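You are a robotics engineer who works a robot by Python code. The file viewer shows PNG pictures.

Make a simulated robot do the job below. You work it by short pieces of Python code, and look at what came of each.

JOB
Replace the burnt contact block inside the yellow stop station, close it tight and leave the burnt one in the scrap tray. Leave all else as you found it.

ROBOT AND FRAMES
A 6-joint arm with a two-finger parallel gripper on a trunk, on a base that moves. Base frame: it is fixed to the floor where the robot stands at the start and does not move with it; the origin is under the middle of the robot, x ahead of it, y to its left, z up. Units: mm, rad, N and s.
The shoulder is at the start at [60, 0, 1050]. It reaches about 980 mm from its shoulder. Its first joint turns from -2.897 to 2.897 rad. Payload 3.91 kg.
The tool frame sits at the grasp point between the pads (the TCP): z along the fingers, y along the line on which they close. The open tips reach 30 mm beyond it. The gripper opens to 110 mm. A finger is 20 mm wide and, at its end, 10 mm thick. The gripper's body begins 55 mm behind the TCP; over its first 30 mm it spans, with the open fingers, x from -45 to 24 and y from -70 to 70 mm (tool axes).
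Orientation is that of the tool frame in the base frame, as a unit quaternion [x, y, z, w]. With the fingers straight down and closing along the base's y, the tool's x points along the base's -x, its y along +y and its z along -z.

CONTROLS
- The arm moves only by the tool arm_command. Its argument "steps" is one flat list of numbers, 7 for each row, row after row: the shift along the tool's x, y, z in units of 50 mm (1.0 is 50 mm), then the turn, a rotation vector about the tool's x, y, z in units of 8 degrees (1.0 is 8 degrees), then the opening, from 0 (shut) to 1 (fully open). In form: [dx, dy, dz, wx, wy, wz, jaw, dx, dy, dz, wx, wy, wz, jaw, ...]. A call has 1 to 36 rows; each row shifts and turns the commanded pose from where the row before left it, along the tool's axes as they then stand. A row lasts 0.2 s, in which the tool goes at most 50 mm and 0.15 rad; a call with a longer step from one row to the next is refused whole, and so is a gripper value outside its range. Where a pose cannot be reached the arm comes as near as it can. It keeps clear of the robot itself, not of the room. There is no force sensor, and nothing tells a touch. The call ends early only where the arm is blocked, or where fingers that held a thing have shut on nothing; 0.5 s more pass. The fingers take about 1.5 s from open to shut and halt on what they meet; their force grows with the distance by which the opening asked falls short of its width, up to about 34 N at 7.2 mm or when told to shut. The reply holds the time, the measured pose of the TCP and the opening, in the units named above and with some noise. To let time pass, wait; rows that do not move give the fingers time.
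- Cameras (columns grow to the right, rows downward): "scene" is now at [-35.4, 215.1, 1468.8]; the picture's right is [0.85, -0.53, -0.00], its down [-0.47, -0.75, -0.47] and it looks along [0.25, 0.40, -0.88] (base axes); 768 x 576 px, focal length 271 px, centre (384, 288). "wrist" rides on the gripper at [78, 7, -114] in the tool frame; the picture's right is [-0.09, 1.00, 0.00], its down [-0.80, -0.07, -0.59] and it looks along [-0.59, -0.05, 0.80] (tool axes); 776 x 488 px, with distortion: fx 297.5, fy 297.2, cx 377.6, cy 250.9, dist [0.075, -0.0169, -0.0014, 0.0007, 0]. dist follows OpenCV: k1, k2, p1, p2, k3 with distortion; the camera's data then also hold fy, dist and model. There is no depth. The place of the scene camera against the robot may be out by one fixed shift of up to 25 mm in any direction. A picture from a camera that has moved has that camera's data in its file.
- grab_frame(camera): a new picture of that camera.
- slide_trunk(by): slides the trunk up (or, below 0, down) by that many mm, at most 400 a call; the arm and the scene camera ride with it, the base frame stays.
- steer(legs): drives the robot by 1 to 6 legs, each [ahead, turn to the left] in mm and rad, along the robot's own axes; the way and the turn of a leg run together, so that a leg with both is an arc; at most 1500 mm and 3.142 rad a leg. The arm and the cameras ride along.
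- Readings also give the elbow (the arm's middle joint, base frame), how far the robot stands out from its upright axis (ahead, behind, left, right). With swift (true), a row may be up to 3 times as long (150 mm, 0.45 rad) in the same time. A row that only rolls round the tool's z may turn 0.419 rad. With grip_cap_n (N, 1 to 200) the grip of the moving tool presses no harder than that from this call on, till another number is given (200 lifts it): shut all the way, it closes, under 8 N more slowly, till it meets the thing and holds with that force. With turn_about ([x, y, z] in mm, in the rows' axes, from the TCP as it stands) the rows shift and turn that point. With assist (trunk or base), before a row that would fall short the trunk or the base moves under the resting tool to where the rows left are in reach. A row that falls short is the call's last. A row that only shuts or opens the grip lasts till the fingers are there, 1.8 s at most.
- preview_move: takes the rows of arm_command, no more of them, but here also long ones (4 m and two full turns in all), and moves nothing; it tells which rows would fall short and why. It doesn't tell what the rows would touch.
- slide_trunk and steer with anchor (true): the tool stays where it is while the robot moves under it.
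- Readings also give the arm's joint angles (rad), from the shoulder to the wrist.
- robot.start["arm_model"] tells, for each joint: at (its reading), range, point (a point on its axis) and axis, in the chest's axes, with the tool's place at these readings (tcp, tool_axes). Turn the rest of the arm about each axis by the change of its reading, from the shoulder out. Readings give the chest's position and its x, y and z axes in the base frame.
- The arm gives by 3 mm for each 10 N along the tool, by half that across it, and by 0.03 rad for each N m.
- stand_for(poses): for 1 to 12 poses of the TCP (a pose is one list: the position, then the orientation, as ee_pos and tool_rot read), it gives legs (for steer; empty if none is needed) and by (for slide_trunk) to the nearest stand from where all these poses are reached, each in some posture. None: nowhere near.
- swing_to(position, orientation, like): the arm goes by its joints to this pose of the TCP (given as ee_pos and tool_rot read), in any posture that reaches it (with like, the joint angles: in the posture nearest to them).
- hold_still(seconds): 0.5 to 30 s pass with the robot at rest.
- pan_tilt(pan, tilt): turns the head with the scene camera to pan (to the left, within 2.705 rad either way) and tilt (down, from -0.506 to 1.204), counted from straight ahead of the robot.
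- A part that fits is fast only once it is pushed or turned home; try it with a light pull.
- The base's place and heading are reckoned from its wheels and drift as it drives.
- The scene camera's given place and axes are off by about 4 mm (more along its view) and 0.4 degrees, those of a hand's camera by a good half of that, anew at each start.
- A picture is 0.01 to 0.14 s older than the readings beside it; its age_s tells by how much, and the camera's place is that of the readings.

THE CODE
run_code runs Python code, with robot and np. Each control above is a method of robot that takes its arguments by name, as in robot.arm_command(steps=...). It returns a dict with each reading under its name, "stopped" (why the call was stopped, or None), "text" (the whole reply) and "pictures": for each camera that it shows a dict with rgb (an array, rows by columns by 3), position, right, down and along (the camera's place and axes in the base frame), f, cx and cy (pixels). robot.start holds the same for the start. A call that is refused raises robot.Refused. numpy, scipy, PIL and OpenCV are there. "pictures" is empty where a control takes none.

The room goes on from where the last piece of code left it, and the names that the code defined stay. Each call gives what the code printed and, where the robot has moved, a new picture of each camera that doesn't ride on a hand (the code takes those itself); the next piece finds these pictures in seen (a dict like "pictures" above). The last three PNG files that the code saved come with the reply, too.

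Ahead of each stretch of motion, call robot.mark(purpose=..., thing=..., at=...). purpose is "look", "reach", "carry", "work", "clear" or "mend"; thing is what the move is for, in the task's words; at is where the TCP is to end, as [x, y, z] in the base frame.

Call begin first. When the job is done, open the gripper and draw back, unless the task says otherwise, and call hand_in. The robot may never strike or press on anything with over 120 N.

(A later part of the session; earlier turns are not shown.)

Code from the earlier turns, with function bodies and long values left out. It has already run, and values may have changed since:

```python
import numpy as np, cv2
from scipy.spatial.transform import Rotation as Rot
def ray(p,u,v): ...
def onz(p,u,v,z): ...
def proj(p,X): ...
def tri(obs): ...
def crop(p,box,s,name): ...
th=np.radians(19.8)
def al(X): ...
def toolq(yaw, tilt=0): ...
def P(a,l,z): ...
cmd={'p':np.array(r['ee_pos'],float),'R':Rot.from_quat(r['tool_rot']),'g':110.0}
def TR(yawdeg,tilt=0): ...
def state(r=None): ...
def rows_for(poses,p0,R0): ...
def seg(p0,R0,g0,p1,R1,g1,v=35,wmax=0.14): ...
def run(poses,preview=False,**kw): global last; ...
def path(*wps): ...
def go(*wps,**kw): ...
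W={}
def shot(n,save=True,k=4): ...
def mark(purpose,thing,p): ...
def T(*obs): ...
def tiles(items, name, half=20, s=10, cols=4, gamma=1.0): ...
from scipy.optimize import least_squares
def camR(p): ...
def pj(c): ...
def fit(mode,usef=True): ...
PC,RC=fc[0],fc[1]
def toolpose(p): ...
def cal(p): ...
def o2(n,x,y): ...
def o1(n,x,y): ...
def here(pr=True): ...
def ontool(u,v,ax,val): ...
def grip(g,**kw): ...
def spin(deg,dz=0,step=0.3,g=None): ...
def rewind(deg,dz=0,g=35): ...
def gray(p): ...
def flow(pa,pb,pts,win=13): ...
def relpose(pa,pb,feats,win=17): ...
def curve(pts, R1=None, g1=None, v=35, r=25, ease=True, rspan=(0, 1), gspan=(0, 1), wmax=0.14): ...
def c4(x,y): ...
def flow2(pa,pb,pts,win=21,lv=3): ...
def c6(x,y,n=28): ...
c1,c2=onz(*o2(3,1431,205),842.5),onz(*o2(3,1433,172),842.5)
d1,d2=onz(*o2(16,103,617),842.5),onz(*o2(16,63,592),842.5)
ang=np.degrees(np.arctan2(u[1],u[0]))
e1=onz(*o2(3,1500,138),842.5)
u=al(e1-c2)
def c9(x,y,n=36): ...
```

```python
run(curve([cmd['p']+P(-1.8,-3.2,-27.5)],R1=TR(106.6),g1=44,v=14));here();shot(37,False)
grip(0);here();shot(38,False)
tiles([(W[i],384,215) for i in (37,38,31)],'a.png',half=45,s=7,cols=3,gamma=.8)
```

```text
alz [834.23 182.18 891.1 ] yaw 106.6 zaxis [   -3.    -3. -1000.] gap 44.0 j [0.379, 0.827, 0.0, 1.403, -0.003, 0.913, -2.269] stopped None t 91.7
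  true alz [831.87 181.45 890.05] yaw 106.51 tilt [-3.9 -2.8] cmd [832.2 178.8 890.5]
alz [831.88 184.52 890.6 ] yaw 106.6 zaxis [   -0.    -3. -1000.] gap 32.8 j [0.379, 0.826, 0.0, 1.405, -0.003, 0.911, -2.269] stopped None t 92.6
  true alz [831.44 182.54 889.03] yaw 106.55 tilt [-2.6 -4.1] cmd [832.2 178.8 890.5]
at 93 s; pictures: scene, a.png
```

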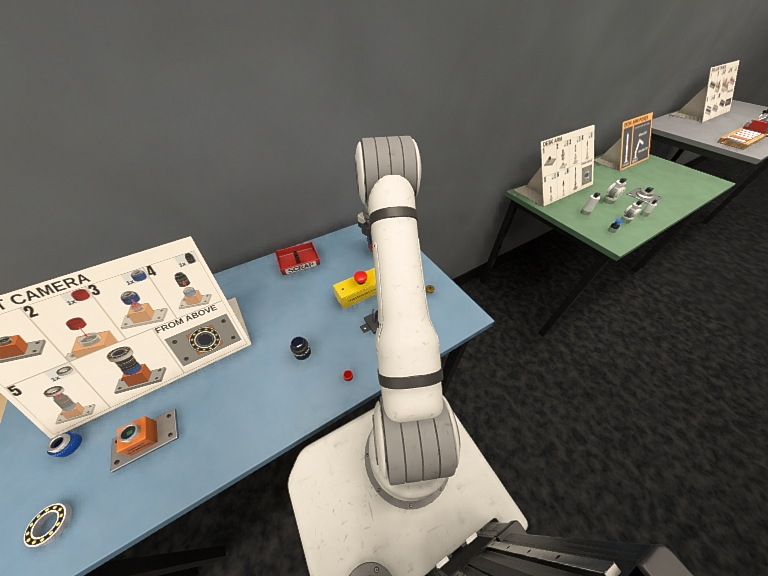

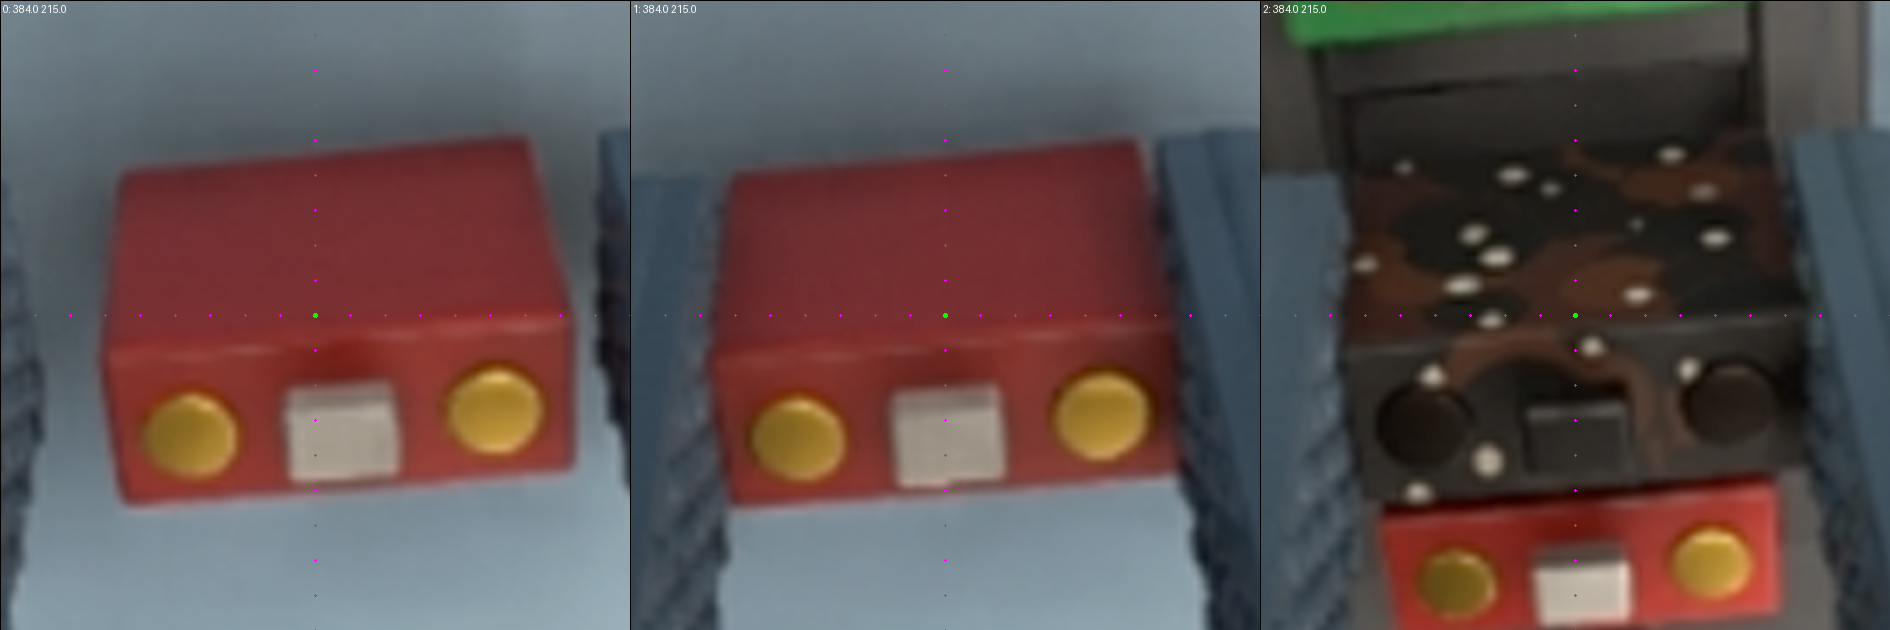

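```python
mark('carry','new contact block: into the empty pocket',P(568.6,275,901))
run(curve([cmd['p']+[0,0,82],P(568.8,274.8,972),P(568.8,274.8,918)],R1=TR(89.9),v=42,r=40,rspan=(0.15,0.85)));here();shot(39,False)
crop(W[39],(280,80,490,290),6,'a.png')
# station features, placed from the picture with the burnt block gripped at home (30)
FE=[((445,595),887),((739,567),887),((592,595),890),((535,1163),887),((769,1145),887),((526,218),919),((876,245),855),((277,310),855),((383,680),886.3),((822,636),886.3)]
FX=np.array([onz(*c6(x,y,30),z) for (x,y),z in FE])
def track(pa,pb,X,win=21):
    a=proj(cal(pa),X).astype(np.float32).reshape(-1,1,2);b=proj(cal(pb),X).astype(np.float32).reshape(-1,1,2)
    q,st,er=cv2.calcOpticalFlowPyrLK(pa['rgb'],pb['rgb'],a,b.copy(),winSize=(win,win),maxLevel=1,criteria=(3,50,0.001),flags=cv2.OPTFLOW_USE_INITIAL_FLOW)
    return q[:,0,:]
def vispose(pb,X,uv,sr=2.0,pr=True):
    t,R=toolpose(pb)
    def f(x):
        R2=Rot.from_rotvec(x[3:]/1000)*R
        return np.concatenate([((pj(RC.inv().apply(R2.inv().apply(X-t-x[:3])-PC))-uv)/0.25).ravel(),x[:3]/2,x[3:]/sr])
    s=least_squares(f,np.zeros(6),loss='soft_l1');t=t+s.x[:3];R=Rot.from_rotvec(s.x[3:]/1000)*R;M=R.as_matrix()
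    if pr: print('  vis alz',al(t),'yaw %.2f'%np.degrees(np.arctan2(-M[1,0],-M[0,0])-th),'tilt',np.round(al(M[:,2])*1000,1)[:2],'cost %.1f'%s.cost)
    return t,R
for i in (30,29,31,39):
    t,R=vispose(W[i],FX,track(W[30],W[i],FX));print(i,'foot',al(t+R.apply([-1.2-(0.5 if i>35 else 0),0.6,44.5])))
```

```text
alz [567.32 277.43 917.8 ] yaw 90.2 zaxis [    2.     1. -1000.] gap 32.8 j [0.436, 0.264, 0.0, 2.367, 0.002, 0.51, -2.044] stopped None t 95.5
  true alz [565.36 276.39 916.13] yaw 90.04 tilt [-0.   0.4] cmd [568.8 274.8 918. ]
  vis alz [566.59 273.78 900.64] yaw 89.93 tilt [ 1.2 -3.5] cost 0.0
30 foot [566.04 274.83 856.13]
  vis alz [566.19 274.01 900.43] yaw 89.69 tilt [-0.4  2.4] cost 5.2
29 foot [565.58 275.32 855.93]
  vis alz [565.32 274.95 917.65] yaw 89.82 tilt [-0.1 -1.1] cost 14.5
31 foot [564.72 276.1  873.15]
  vis alz [565.28 276.29 914.88] yaw 89.96 tilt [1.5 1.5] cost 12.5
39 foot [564.75 278.06 870.38]
at 95 s; pictures: scene, a.png
```

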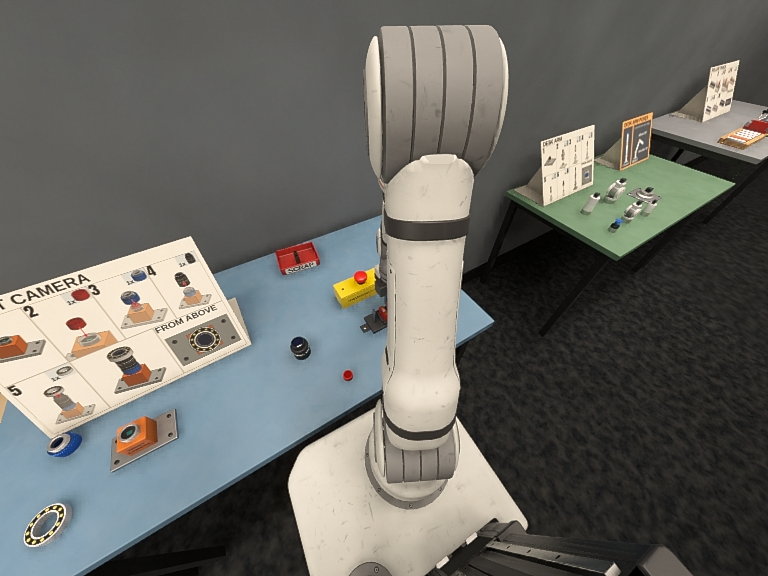

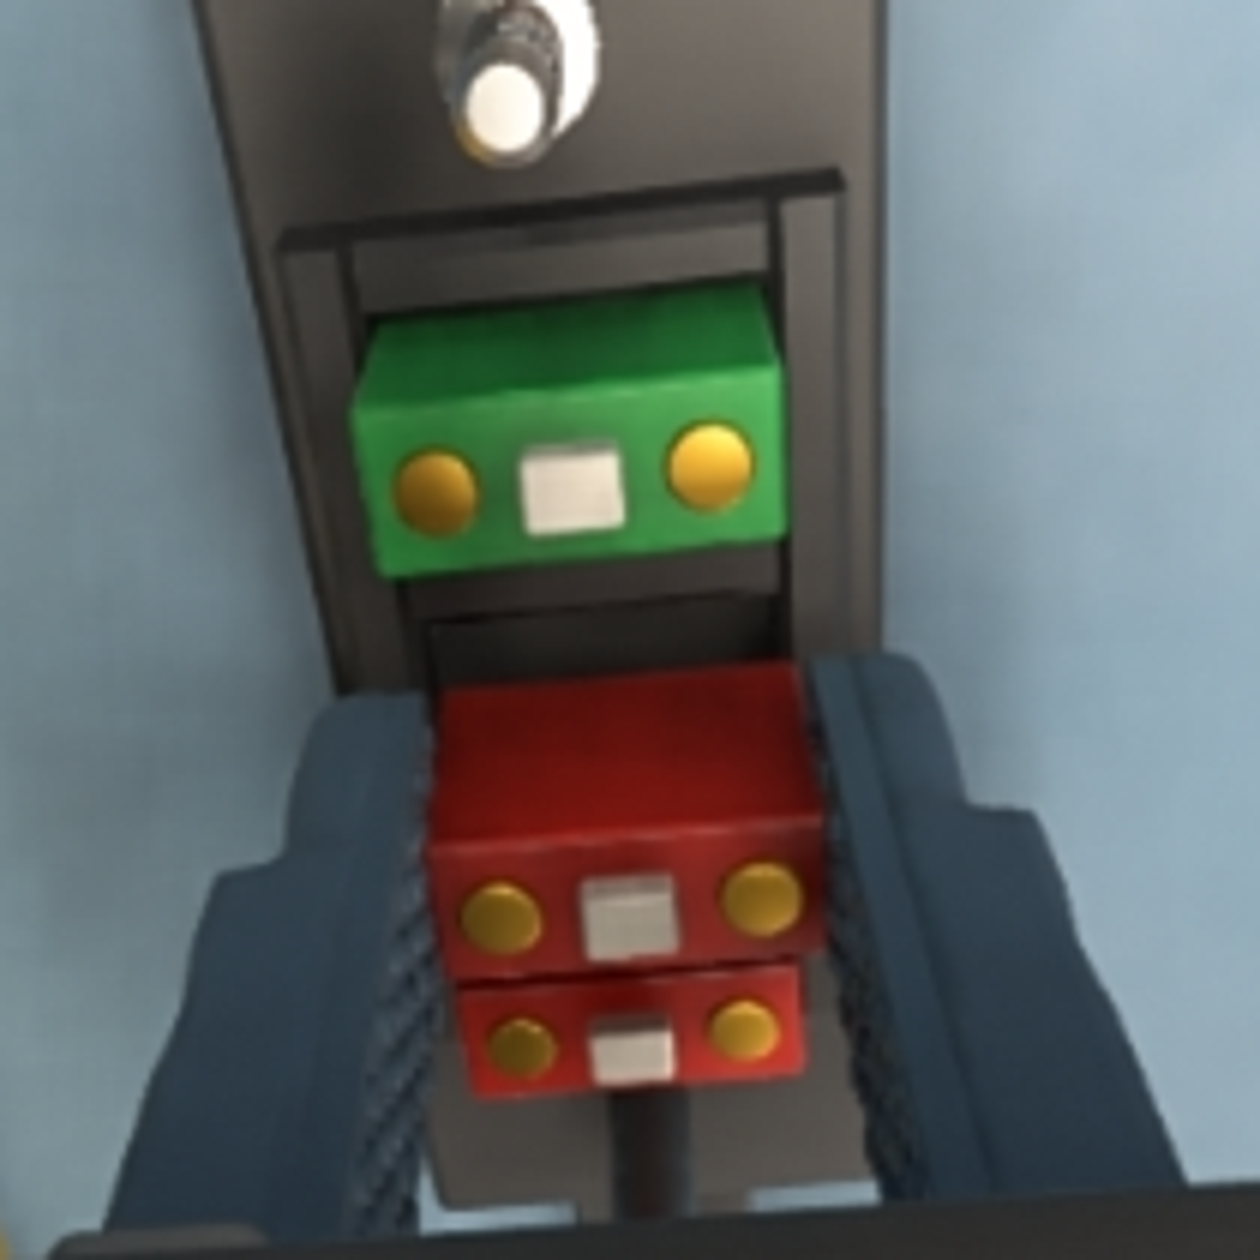

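```python
def foot(i):
    shot(i,False);t,R=vispose(W[i],FX,track(W[30],W[i],FX));f=al(t+R.apply([-1.7,0.6,44.5]));print('foot',f,'err',f-np.array([566.04,274.83,856.13]),'cmd',al(cmd['p']));return f
go(dict(p=cmd['p']+P(1.2,-3.0,-1),v=2));f=foot(40)
```

```text
alz [569.11 274.45 916.3 ] yaw 90.2 zaxis [    2.     1. -1000.] gap 32.8 j [0.442, 0.272, 0.0, 2.356, 0.002, 0.511, -2.051] stopped None t 96.3
  vis alz [567.75 272.8  913.94] yaw 89.99 tilt [3.  1.3] cost 11.5
foot [567.29 274.56 869.44] err [ 1.25 -0.27 13.31] cmd [570.  271.8 917. ]
at 96 s; pictures: scene
```

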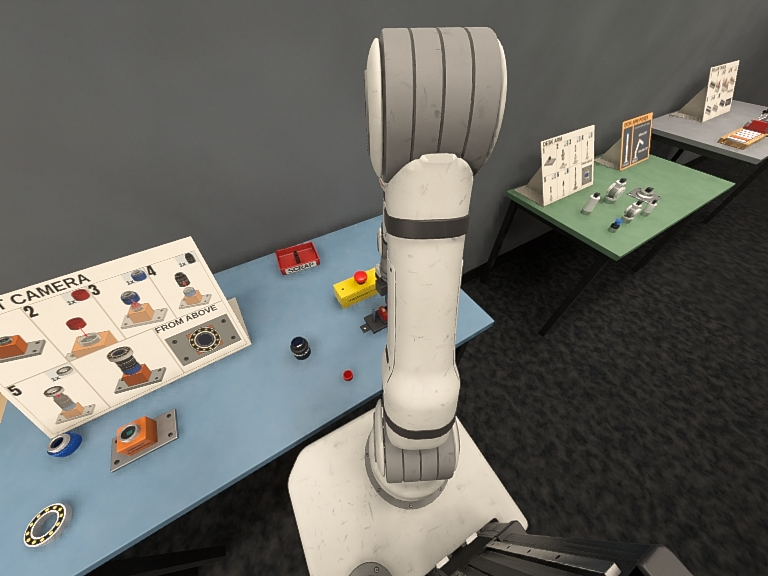

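```python
go(dict(p=cmd['p']+P(-0.9,0.3,-2),v=3),dict(p=cmd['p']+P(-0.9,0.3,-8),v=3));f=foot(41)
print(flow(W[39],W[41],[(363,232.5),(406.5,229.5),(411,190),(355,195)],15))
crop(W[41],(280,80,490,290),6,'a.png')
```

```text
alz [569.08 274.67 907.9 ] yaw 90.2 zaxis [    0.     3. -1000.] gap 32.8 j [0.445, 0.29, 0.0, 2.363, 0.003, 0.489, -2.054] stopped None t 97.3
  vis alz [566.54 272.33 906.85] yaw 90.01 tilt [2.1 1.4] cost 4.6
foot [566.04 274.1  862.35] err [-0.   -0.73  6.22] cmd [569.1 272.1 909. ]
[[ 0.03 -0.07]
 [-0.03 -0.02]
 [ 2.5   5.71]
 [ 0.64  4.2 ]]
at 97 s; pictures: scene, a.png
```

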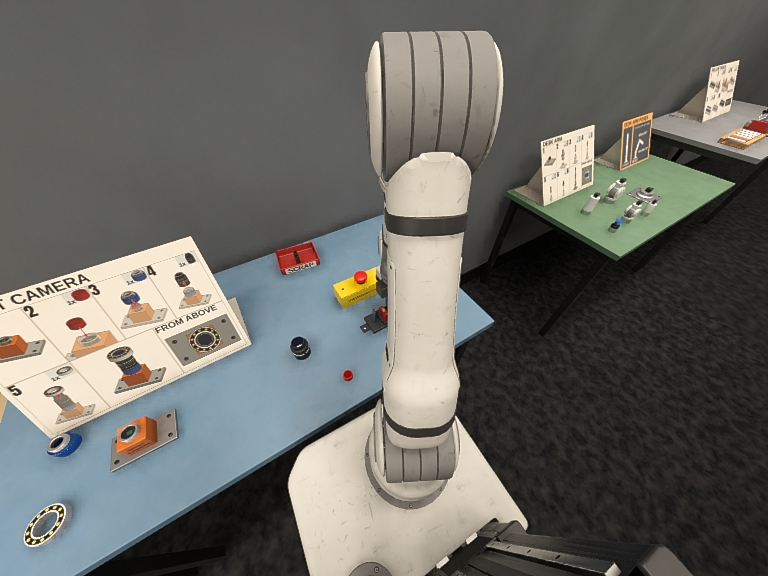

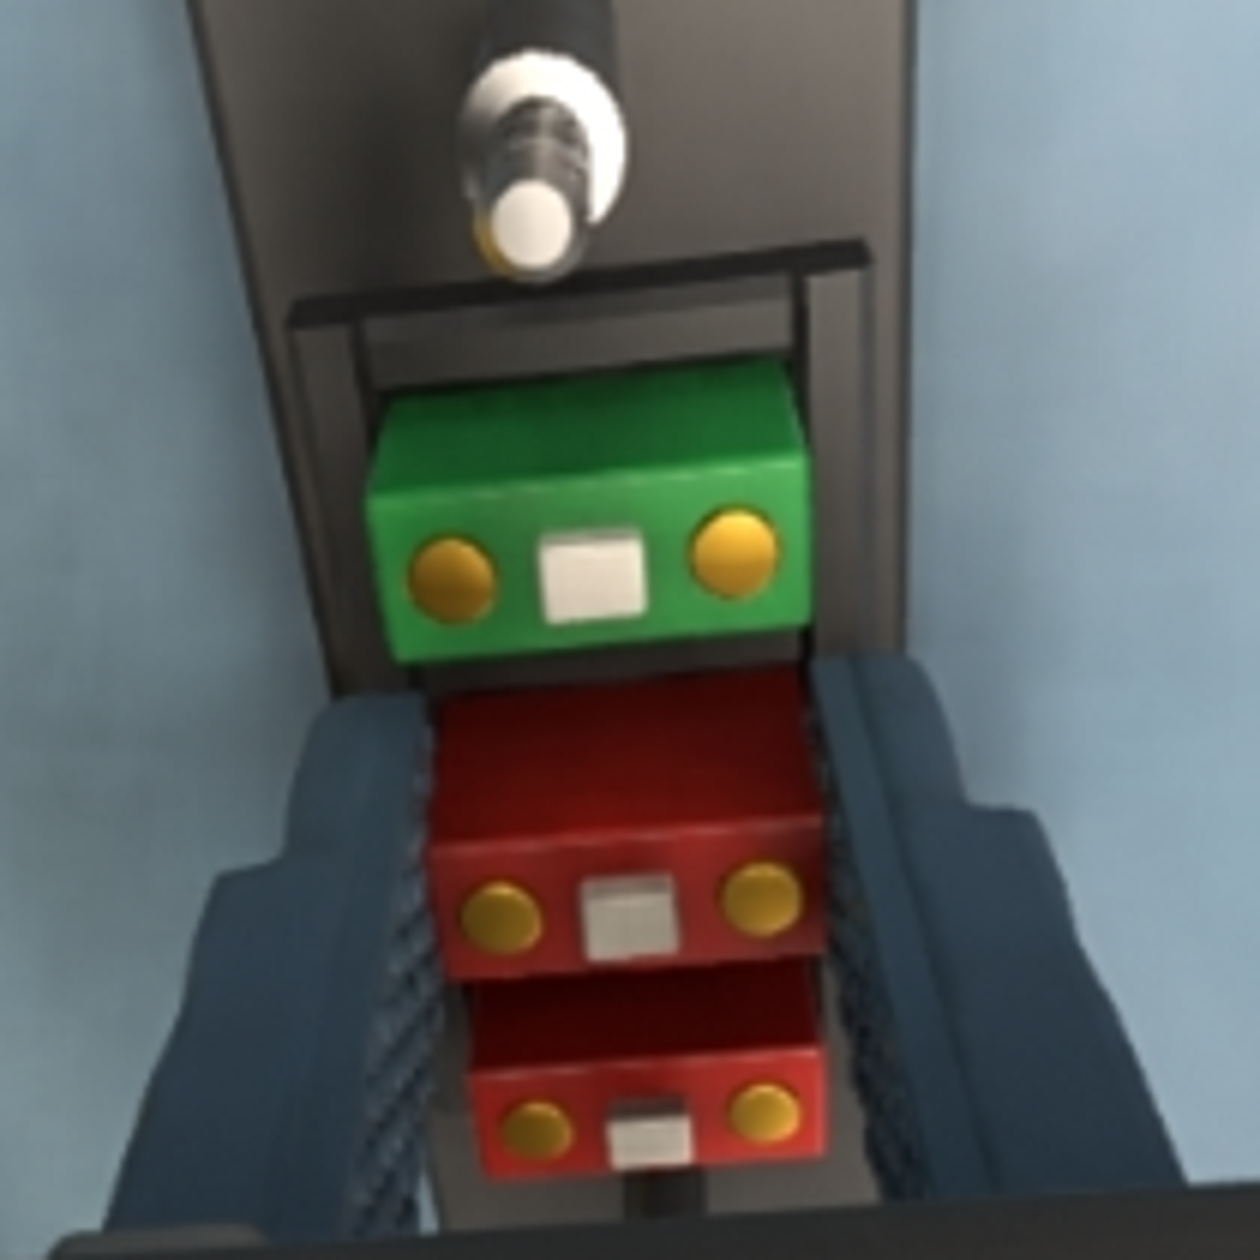

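```python
mark('work','new contact block: press it home',P(568.6,273,900))
go(dict(p=P(569.1,273,895.5),v=3));f=foot(42)
print(flow(W[39],W[42],[(363,232.5),(406.5,229.5)],21))
crop(W[42],(280,80,490,290),6,'a.png')
```

```text
alz [569.64 272.98 902.1 ] yaw 90.2 zaxis [    2.     1. -1000.] gap 32.8 j [0.443, 0.309, 0.0, 2.361, 0.002, 0.471, -2.051] stopped None t 98.4
  vis alz [566.78 272.27 901.14] yaw 90.06 tilt [1.6 0. ] cost 2.2
foot [566.25 273.97 856.64] err [ 0.21 -0.86  0.51] cmd [569.1 273.  895.5]
[[ 0.05 -0.13]
 [-0.06 -0.02]]
at 98 s; pictures: scene, a.png
```

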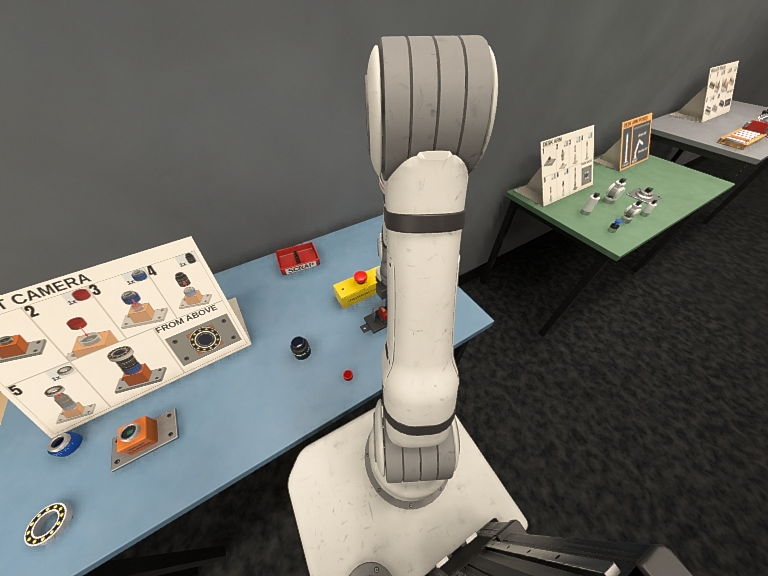

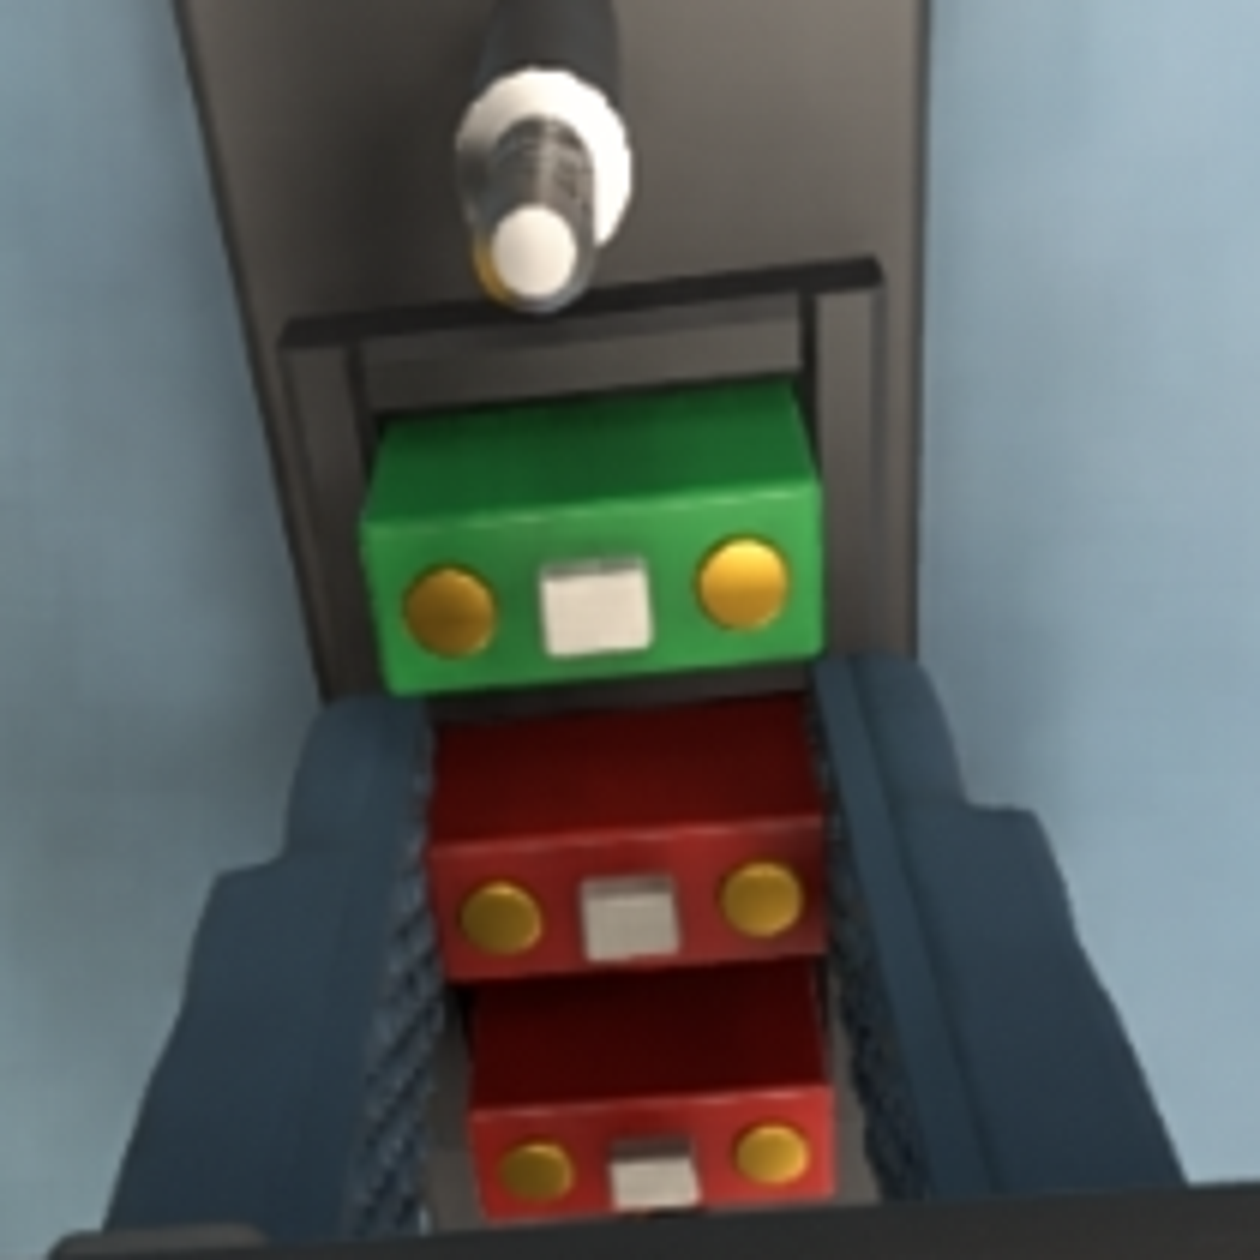

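```python
go(dict(p=P(569.1,273.6,891.5),v=2));f=foot(43)
print(flow(W[39],W[43],[(363,232.5),(406.5,229.5)],21))
mark('work','new contact block: light pull to check it holds',P(568.6,273,902))
go(dict(p=P(569.1,273.4,905.3),v=4));f=foot(44)
print(flow(W[39],W[44],[(363,232.5),(406.5,229.5)],21))
```

```text
alz [569.58 273.11 902.  ] yaw 90.2 zaxis [    3.    -0. -1000.] gap 32.8 j [0.442, 0.309, 0.0, 2.363, -0.002, 0.468, -2.047] stopped None t 99.3
  vis alz [566.73 272.38 901.03] yaw 90.04 tilt [ 3.4 -2.1] cost 3.0
foot [566.28 273.98 856.52] err [ 0.24 -0.85  0.39] cmd [569.1 273.6 891.5]
[[ 0.04 -0.12]
 [-0.13 -0.05]]
alz [569.26 274.28 904.7 ] yaw 90.2 zaxis [    3.    -5. -1000.] gap 32.8 j [0.44, 0.297, 0.0, 2.368, -0.005, 0.471, -2.042] stopped None t 100.5
  vis alz [566.85 273.08 902.83] yaw 90.09 tilt [ 3.9 -3.7] cost 3.0
foot [566.42 274.62 858.33] err [ 0.38 -0.21  2.2 ] cmd [569.1 273.4 905.3]
[[-0.01 -0.01]
 [ 0.01 -0.02]]
at 100 s; pictures: scene
```

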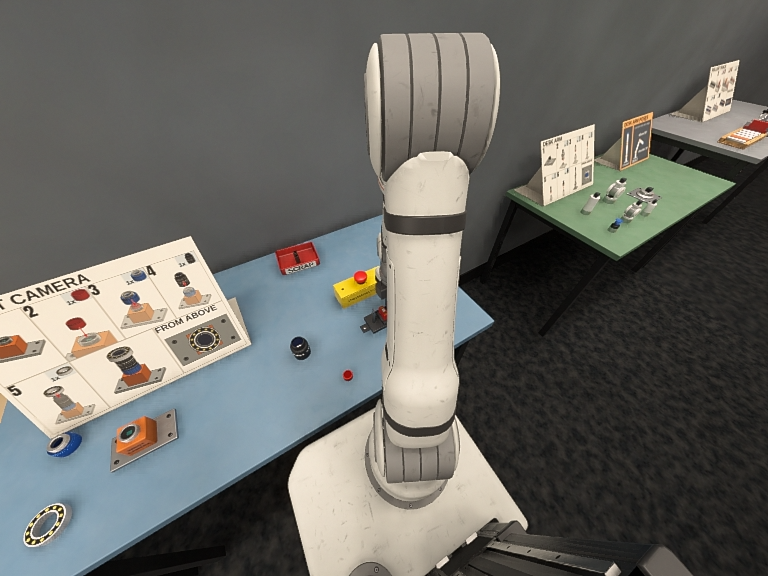

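```python
from scipy.ndimage import map_coordinates
def disc(p,u,v,z,r0=3.5,ch=None):
    # fit a circle on the plane z to the edge of a brass terminal
    q=cal(p);c=onz(q,u,v,z);im=p['rgb'].astype(float)
    for it in range(3):
        an=np.linspace(0,2*np.pi,48,endpoint=False);rs=np.linspace(r0-1.3,r0+1.3,53);E=[]
        for a in an:
            X=c+np.outer(rs,[np.cos(a),np.sin(a),0]);uv=proj(q,X)
            pr=map_coordinates(im[...,ch],[uv[:,1],uv[:,0]],order=1)
            g=np.clip(-np.gradient(pr),0,None)**2;E.append((g*rs).sum()/g.sum())
        E=np.array(E);k=np.linalg.lstsq(np.c_[np.cos(an),np.sin(an),np.ones(48)],E,rcond=None)[0];c=c+[k[0],k[1],0]
    return al(c),k[2]
for i in (42,43,44):
    out=[]
    for nm,a,b,ch in [('green',(450,612),(744,584),0),('new',(501,918),(762,900),1),('red',(536,1171),(771,1153),1)]:
        if nm!='new':
            d=flow2(W[42],W[i],[c6(*a)[1:]])[0]
        else: d=np.zeros(2)
        (c1,r1),(c2,r2)=[disc(W[i],*(np.array(c6(*k)[1:])+d),887,ch=ch) for k in (a,b)]
        print(i,nm,(c1+c2)/2,'spacing %.3f'%np.linalg.norm(c1-c2),'r %.2f %.2f'%(r1,r2))
print('grip shift 29->30',flow(W[29],W[30],[c6(437,595)[1:],c6(733,565)[1:],c6(542,937)[1:],c6(713,857)[1:],c6(530,742)[1:],c6(727,705)[1:],c6(531,1161)[1:],c6(767,1143)[1:]],15))
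def c9b(x,y): return o1(32,310+x/9-.44,100+y/9-.44)
for z in (862,864,866): print(z,[al(onz(*c9b(x,y),z)) for x,y in [(620,457),(640,647),(420,560),(842,530),(650,797)]])
print(al(onz(*c9b(640,615),855.5)))
```

```text
42 green [567.98 247.41 887.  ] spacing 22.029 r 3.36 3.28
42 new [567.48 274.9  887.  ] spacing 21.926 r 3.38 3.39
42 red [567.5 303.1 887. ] spacing 22.035 r 3.46 3.34
43 green [566.69 247.99 887.  ] spacing 22.154 r 3.39 3.29
43 new [566.17 275.63 887.  ] spacing 22.064 r 3.39 3.41
43 red [566.17 303.96 887.  ] spacing 22.122 r 3.45 3.35
44 green [568.22 249.14 887.  ] spacing 22.042 r 3.34 3.27
44 new [567.99 278.7  887.  ] spacing 22.336 r 3.44 3.45
44 red [567.85 305.05 887.  ] spacing 21.977 r 3.44 3.37
grip shift 29->30 [[1.31 0.05]
 [1.12 0.29]
 [1.63 0.08]
 [1.78 0.3 ]
 [1.71 0.09]
 [1.66 0.47]
 [0.46 0.29]
 [0.37 0.59]]
862 [array([567.45, 267.31, 862.  ]), array([567.21, 283.07, 862.  ]), array([584.63, 274.05, 862.  ]), array([549.91, 274.9 , 862.  ]), array([567.52, 296.54, 862.  ])]
864 [array([567.4 , 266.69, 864.  ]), array([567.17, 282.3 , 864.  ]), array([584.42, 273.36, 864.  ]), array([550.02, 274.2 , 864.  ]), array([567.47, 295.65, 864.  ])]
866 [array([567.35, 266.06, 866.  ]), array([567.12, 281.53, 866.  ]), array([584.22, 272.67, 866.  ]), array([550.12, 273.5 , 866.  ]), array([567.42, 294.75, 866.  ])]
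[567.13 282.77 855.5 ]
at 100 s; pictures: none, as the robot has not moved
```

```python
mark('work','new contact block: lift it clear and press it home again',P(568.6,273,900))
go(dict(p=P(569.3,272.4,917.5),v=5));f=foot(45)
```

```text
alz [567.87 274.25 918.7 ] yaw 90.2 zaxis [    4.     1. -1000.] gap 32.8 j [0.443, 0.265, 0.0, 2.361, 0.002, 0.513, -2.051] stopped None t 101.3
  vis alz [565.66 273.48 915.66] yaw 90.01 tilt [3.1 1.4] cost 12.8
foot [565.19 275.25 871.16] err [-0.85  0.42 15.03] cmd [569.3 272.4 917.5]
at 101 s; pictures: scene
```

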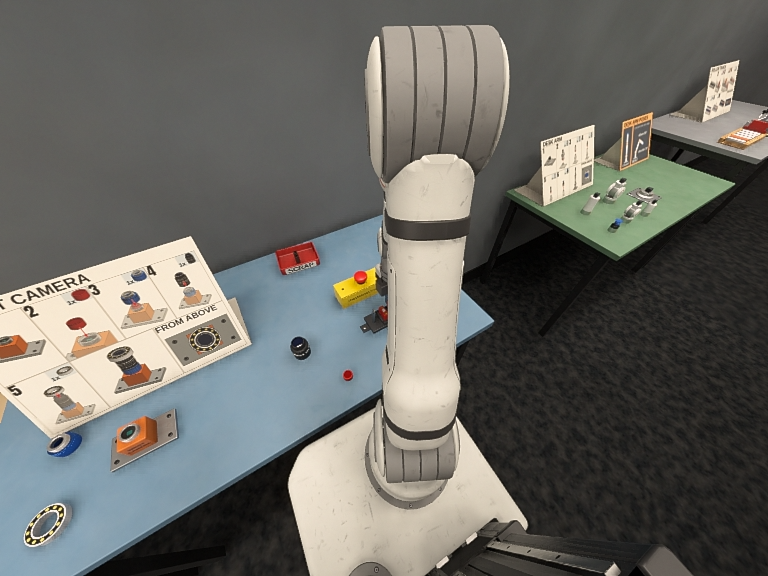

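```python
go(dict(p=P(569.1,272.6,908),v=4),dict(p=P(568.8,273.6,892),v=3));f=foot(46)
assert f[2]<857.3
mark('work','new contact block: light pull to check it holds',P(568.6,273,904))
go(dict(p=P(568.8,273.6,899.5),v=4));f=foot(47)
run([(cmd['p'],cmd['R'],0)]*2,grip_cap_n=1.5);f=foot(48)
print(flow(W[39],W[48],[(363,232.5),(406.5,229.5)],21))
go(dict(p=P(568.8,273.6,906.5),v=2));f=foot(49)
print(flow(W[39],W[49],[(363,232.5),(406.5,229.5)],21))
tiles([(W[i],384,225) for i in (46,48,49)],'a.png',half=60,s=5,cols=3,gamma=.8)
```

```text
alz [569.23 274.19 902.3 ] yaw 90.0 zaxis [    6.    -1. -1000.] gap 32.8 j [0.442, 0.305, 0.0, 2.367, -0.003, 0.463, -2.044] stopped None t 103.3
  vis alz [566.42 272.97 900.96] yaw 90.10 tilt [ 4.2 -3.4] cost 1.6
foot [566.   274.52 856.45] err [-0.04 -0.31  0.32] cmd [568.8 273.6 892. ]
alz [569.29 274.06 902.5 ] yaw 90.0 zaxis [    4.     1. -1000.] gap 32.8 j [0.443, 0.302, 0.0, 2.367, 0.0, 0.468, -2.049] stopped None t 104.0
  vis alz [566.5  272.87 901.11] yaw 90.07 tilt [ 3.2 -1.7] cost 1.2
foot [566.04 274.5  856.6 ] err [ 0.   -0.33  0.47] cmd [568.8 273.6 899.5]
alz [569.51 274.09 902.  ] yaw 90.2 zaxis [    0.     0. -1000.] gap 33.7 j [0.442, 0.305, 0.0, 2.365, 0.002, 0.471, -2.049] stopped None t 104.7
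  vis alz [566.64 272.94 900.63] yaw 90.09 tilt [ 0.6 -0.2] cost 3.2
foot [566.07 274.63 856.13] err [ 0.03 -0.2   0.  ] cmd [568.8 273.6 899.5]
[[ 0.03  0.36]
 [-0.    0.57]]
alz [568.68 275.03 905.6 ] yaw 90.2 zaxis [    1.    -4. -1000.] gap 33.8 j [0.438, 0.293, 0.0, 2.367, -0.005, 0.48, -2.04] stopped None t 106.1
  vis alz [566.53 273.91 904.4 ] yaw 90.10 tilt [ 0.3 -2.5] cost 6.1
foot [565.94 275.5  859.89] err [-0.1   0.67  3.76] cmd [568.8 273.6 906.5]
[[0.06 0.49]
 [0.34 0.21]]
at 106 s; pictures: scene, a.png
```

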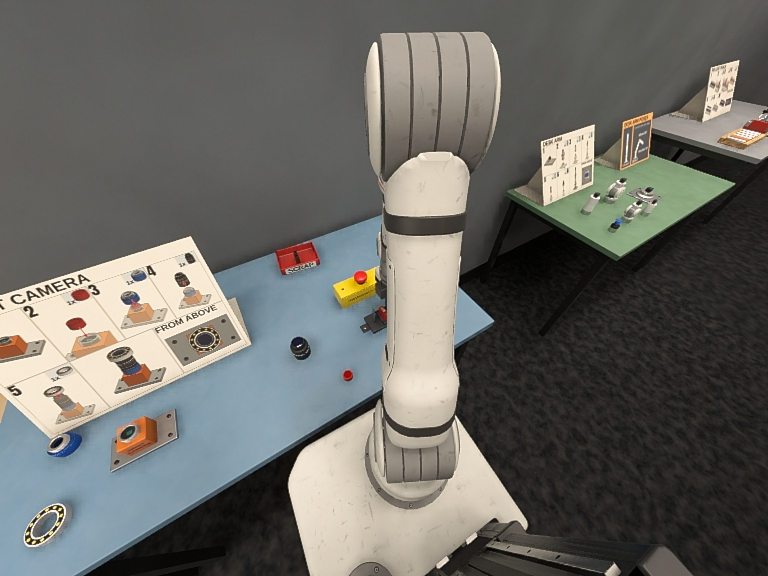

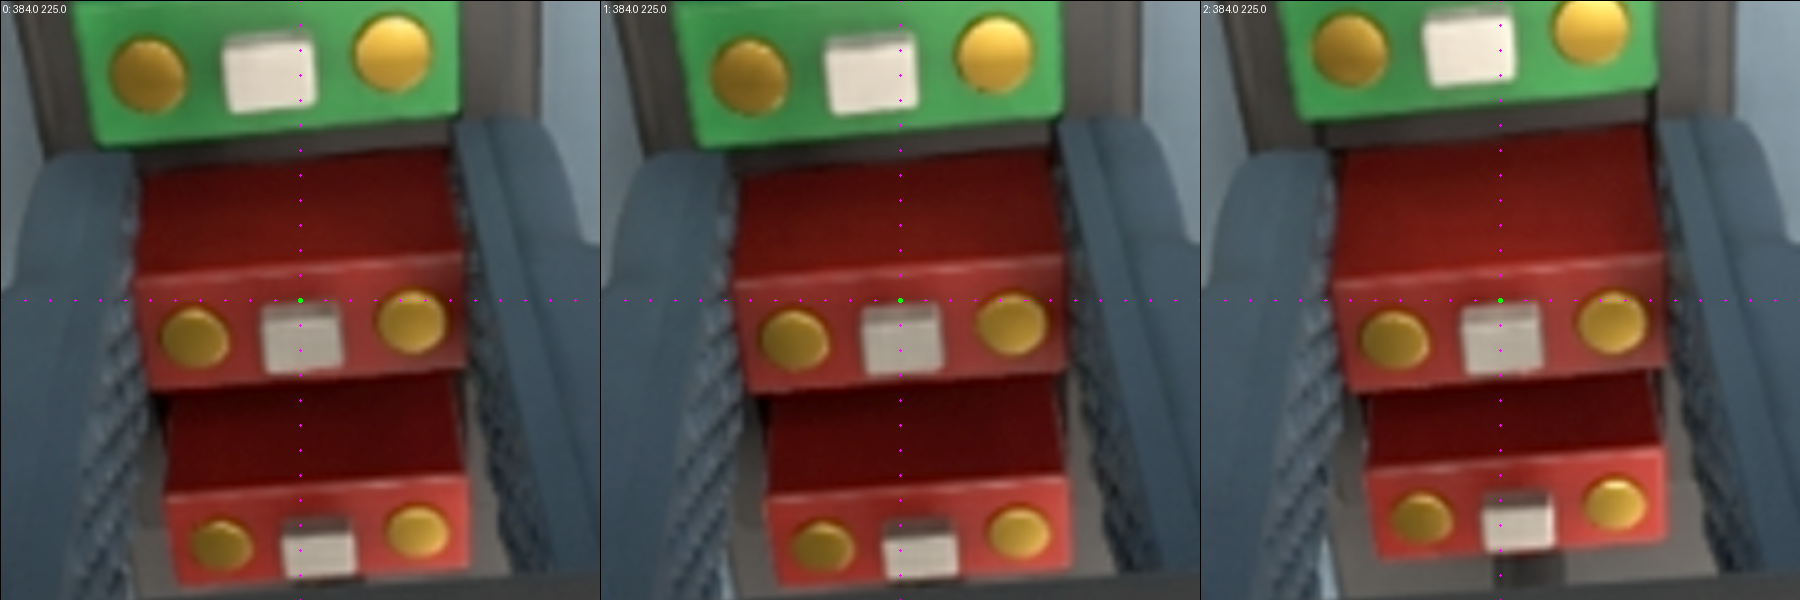

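```python
mark('work','new contact block: press it home',P(568.6,273,900))
run([(cmd['p'],cmd['R'],0)]+path(dict(p=P(568.8,273.4,890.5),v=3)),grip_cap_n=200);f=foot(50)
print(flow(W[39],W[50],[(363,232.5),(406.5,229.5)],21))
mark('clear','new contact block',P(568.8,273.4,940))
run(path(dict(p=P(568.8,273.4,900.5),v=5))+[(P(568.8,273.4,900.5),cmd['R'],46)]);foot(51)
run(curve([P(568.8,273.4,938)],g1=56,v=20));here();shot(52,False)
crop(W[51],(280,80,490,290),6,'a.png');crop(W[52],(280,80,490,290),6,'b.png')
```

```text
alz [568.98 274.39 902.  ] yaw 90.2 zaxis [    2.     1. -1000.] gap 32.6 j [0.44, 0.311, 0.0, 2.363, 0.002, 0.469, -2.047] stopped None t 107.7
  vis alz [566.63 273.74 900.49] yaw 90.15 tilt [0.5 0.2] cost 1.4
foot [566.05 275.44 855.99] err [ 0.01  0.61 -0.14] cmd [568.8 273.4 890.5]
[[0.13 0.26]
 [0.04 0.2 ]]
alz [570.19 275.97 903.1 ] yaw 90.2 zaxis [    3.     2. -1000.] gap 45.5 j [0.44, 0.305, 0.0, 2.363, 0.002, 0.471, -2.049] stopped None t 108.8
  vis alz [568.1  273.82 900.45] yaw 90.13 tilt [1.2 1.4] cost 4.2
foot [567.55 275.58 855.95] err [ 1.51  0.75 -0.18] cmd [568.8 273.4 900.5]
alz [568.09 276.94 934.7 ] yaw 90.0 zaxis [   -0.    -3. -1000.] gap 56.2 j [0.438, 0.22, 0.0, 2.351, 0.002, 0.571, -2.042] stopped None t 109.7
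  true alz [566.06 276.17 934.8 ] yaw 89.95 tilt [-1.9  0.2] cmd [568.8 273.4 938. ]
at 110 s; pictures: scene, a.png, b.png
```

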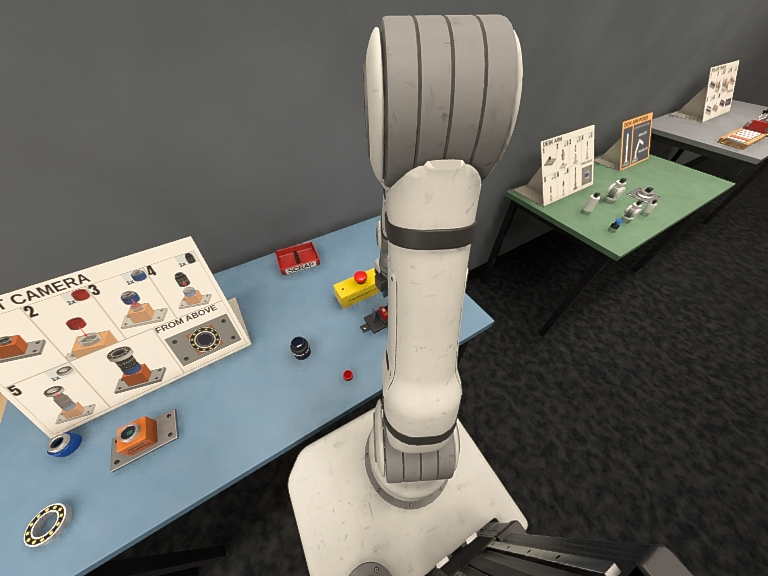

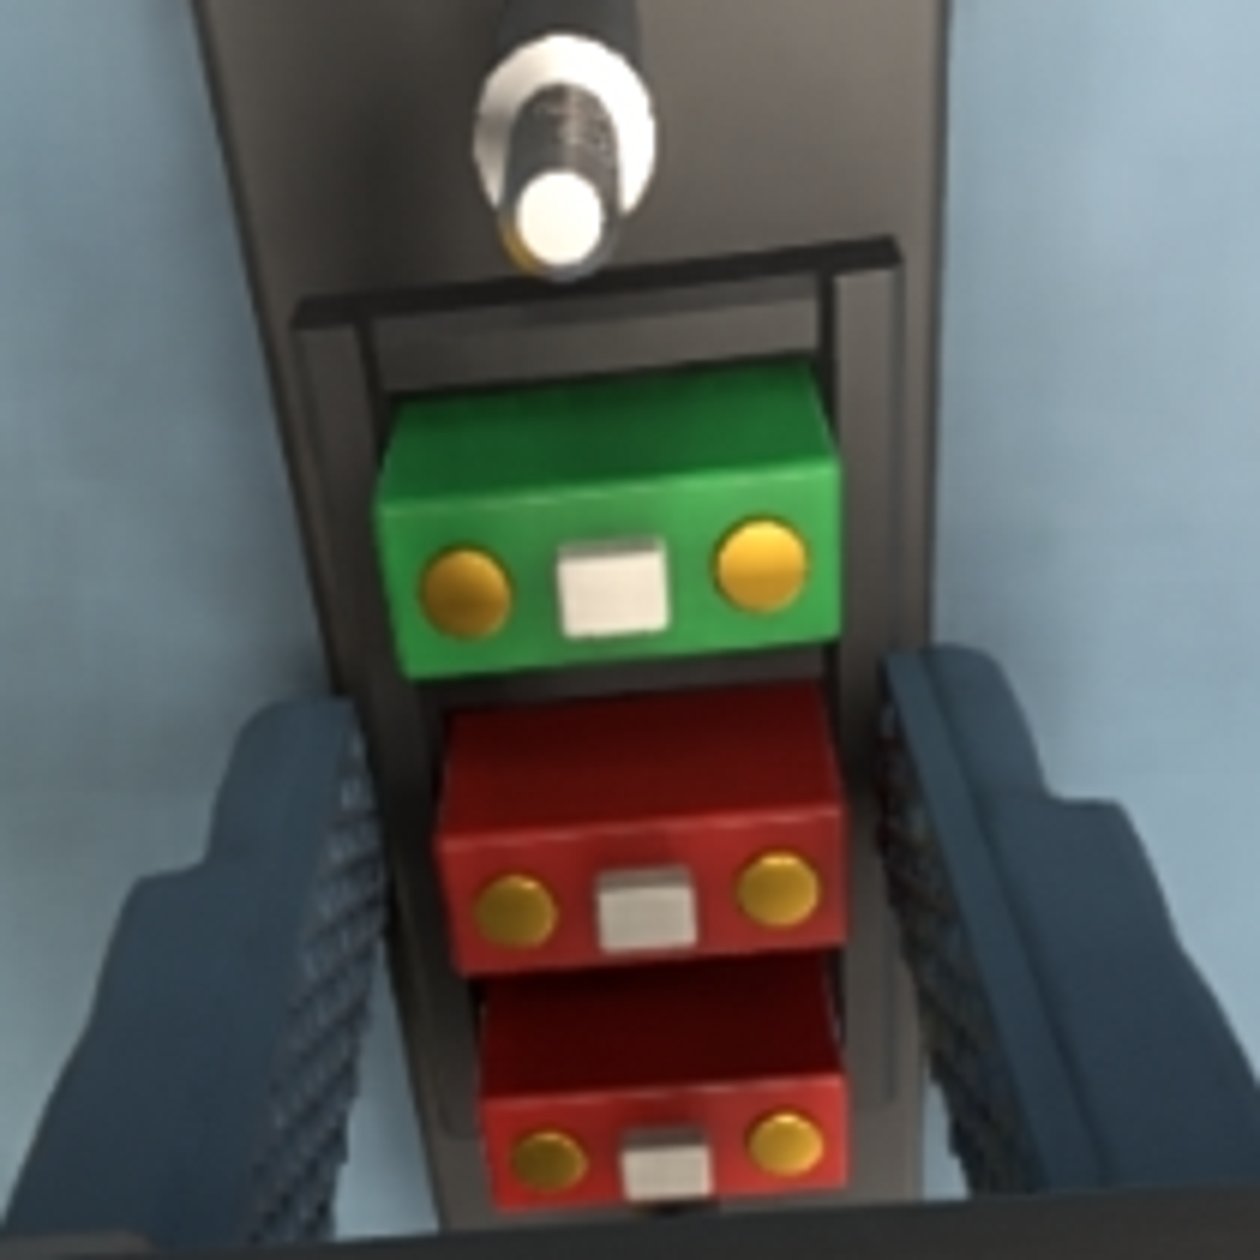

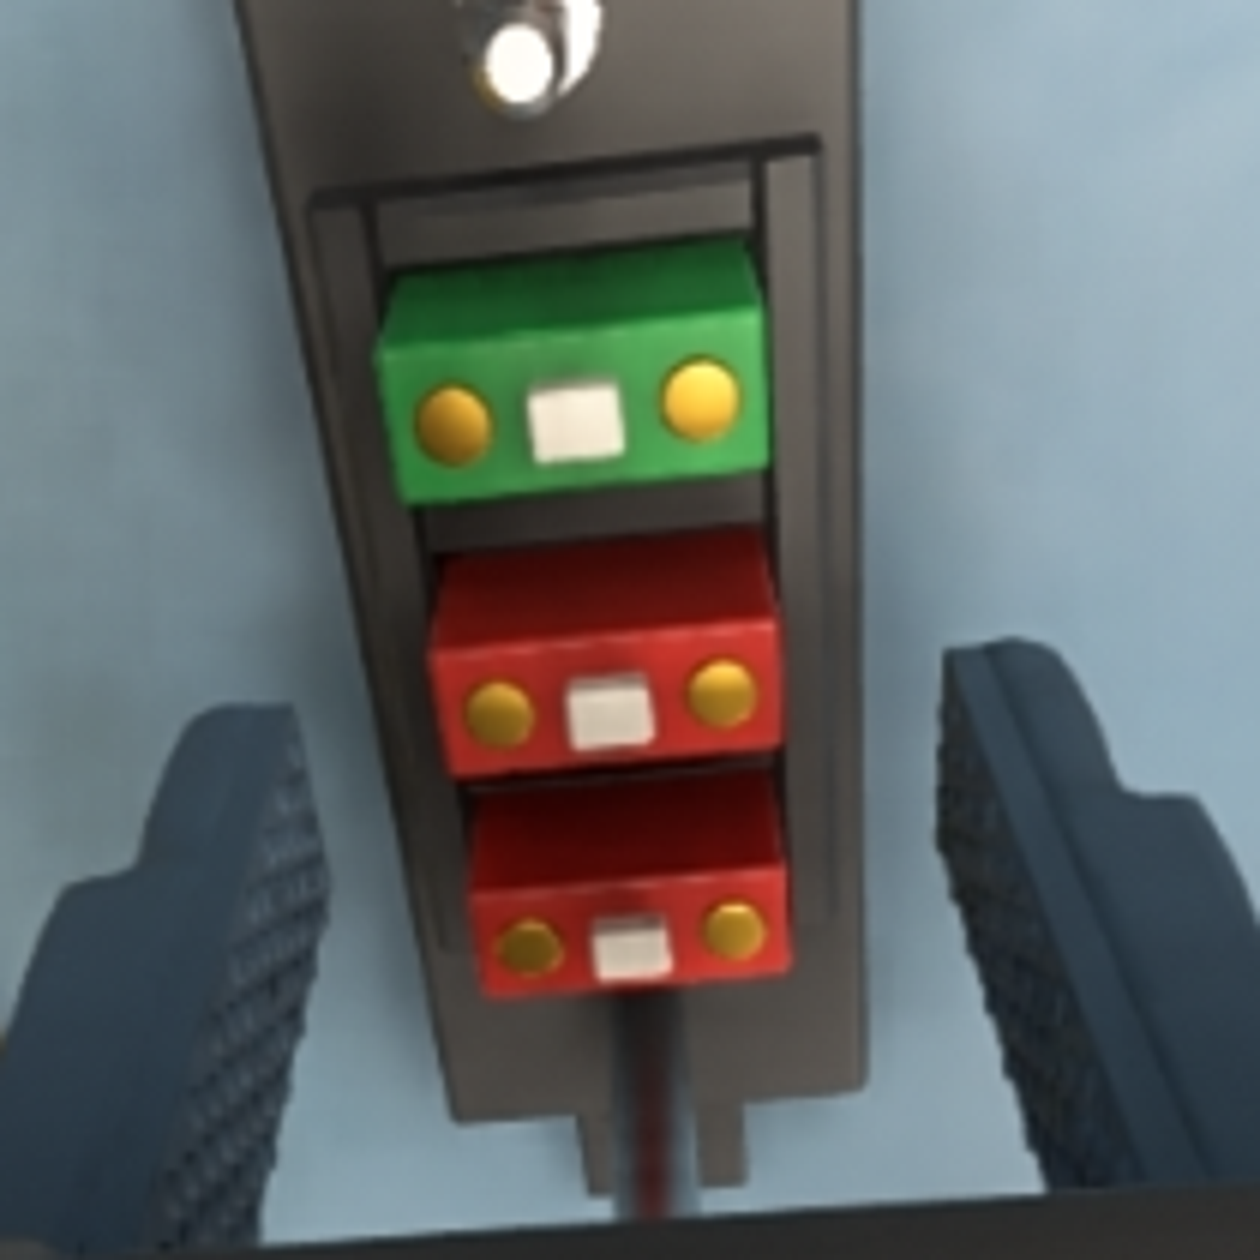

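```python
mark('reach','yellow cover',P(688,309.5,895))
run(curve([P(570,274,985),P(690,310,985),P(690,310,896)],R1=TR(90.2),g1=78,r=35,gspan=(0,0.5)));here();shot(53)
print(flow2(W[26],W[53],[(371,101),(270,44),(463,21),(385,225)],25))
crop(W[53],(560,0,776,300),5,'a.png')
```

```text
alz [688.83 313.82 895.1 ] yaw 90.0 zaxis [   -0.    -3. -1000.] gap 78.2 j [0.244, 0.483, 0.0, 2.07, -0.002, 0.586, -1.847] stopped None t 111.8
  true alz [687.56 311.91 892.64] yaw 89.96 tilt [-1.5 -1.9] cmd [690. 310. 896.]
[[ -1.19  -7.09]
 [ -5.57  -9.67]
 [  2.39 -11.54]
 [ -0.83  -2.13]]
at 112 s; pictures: scene, w53.png, a.png
```

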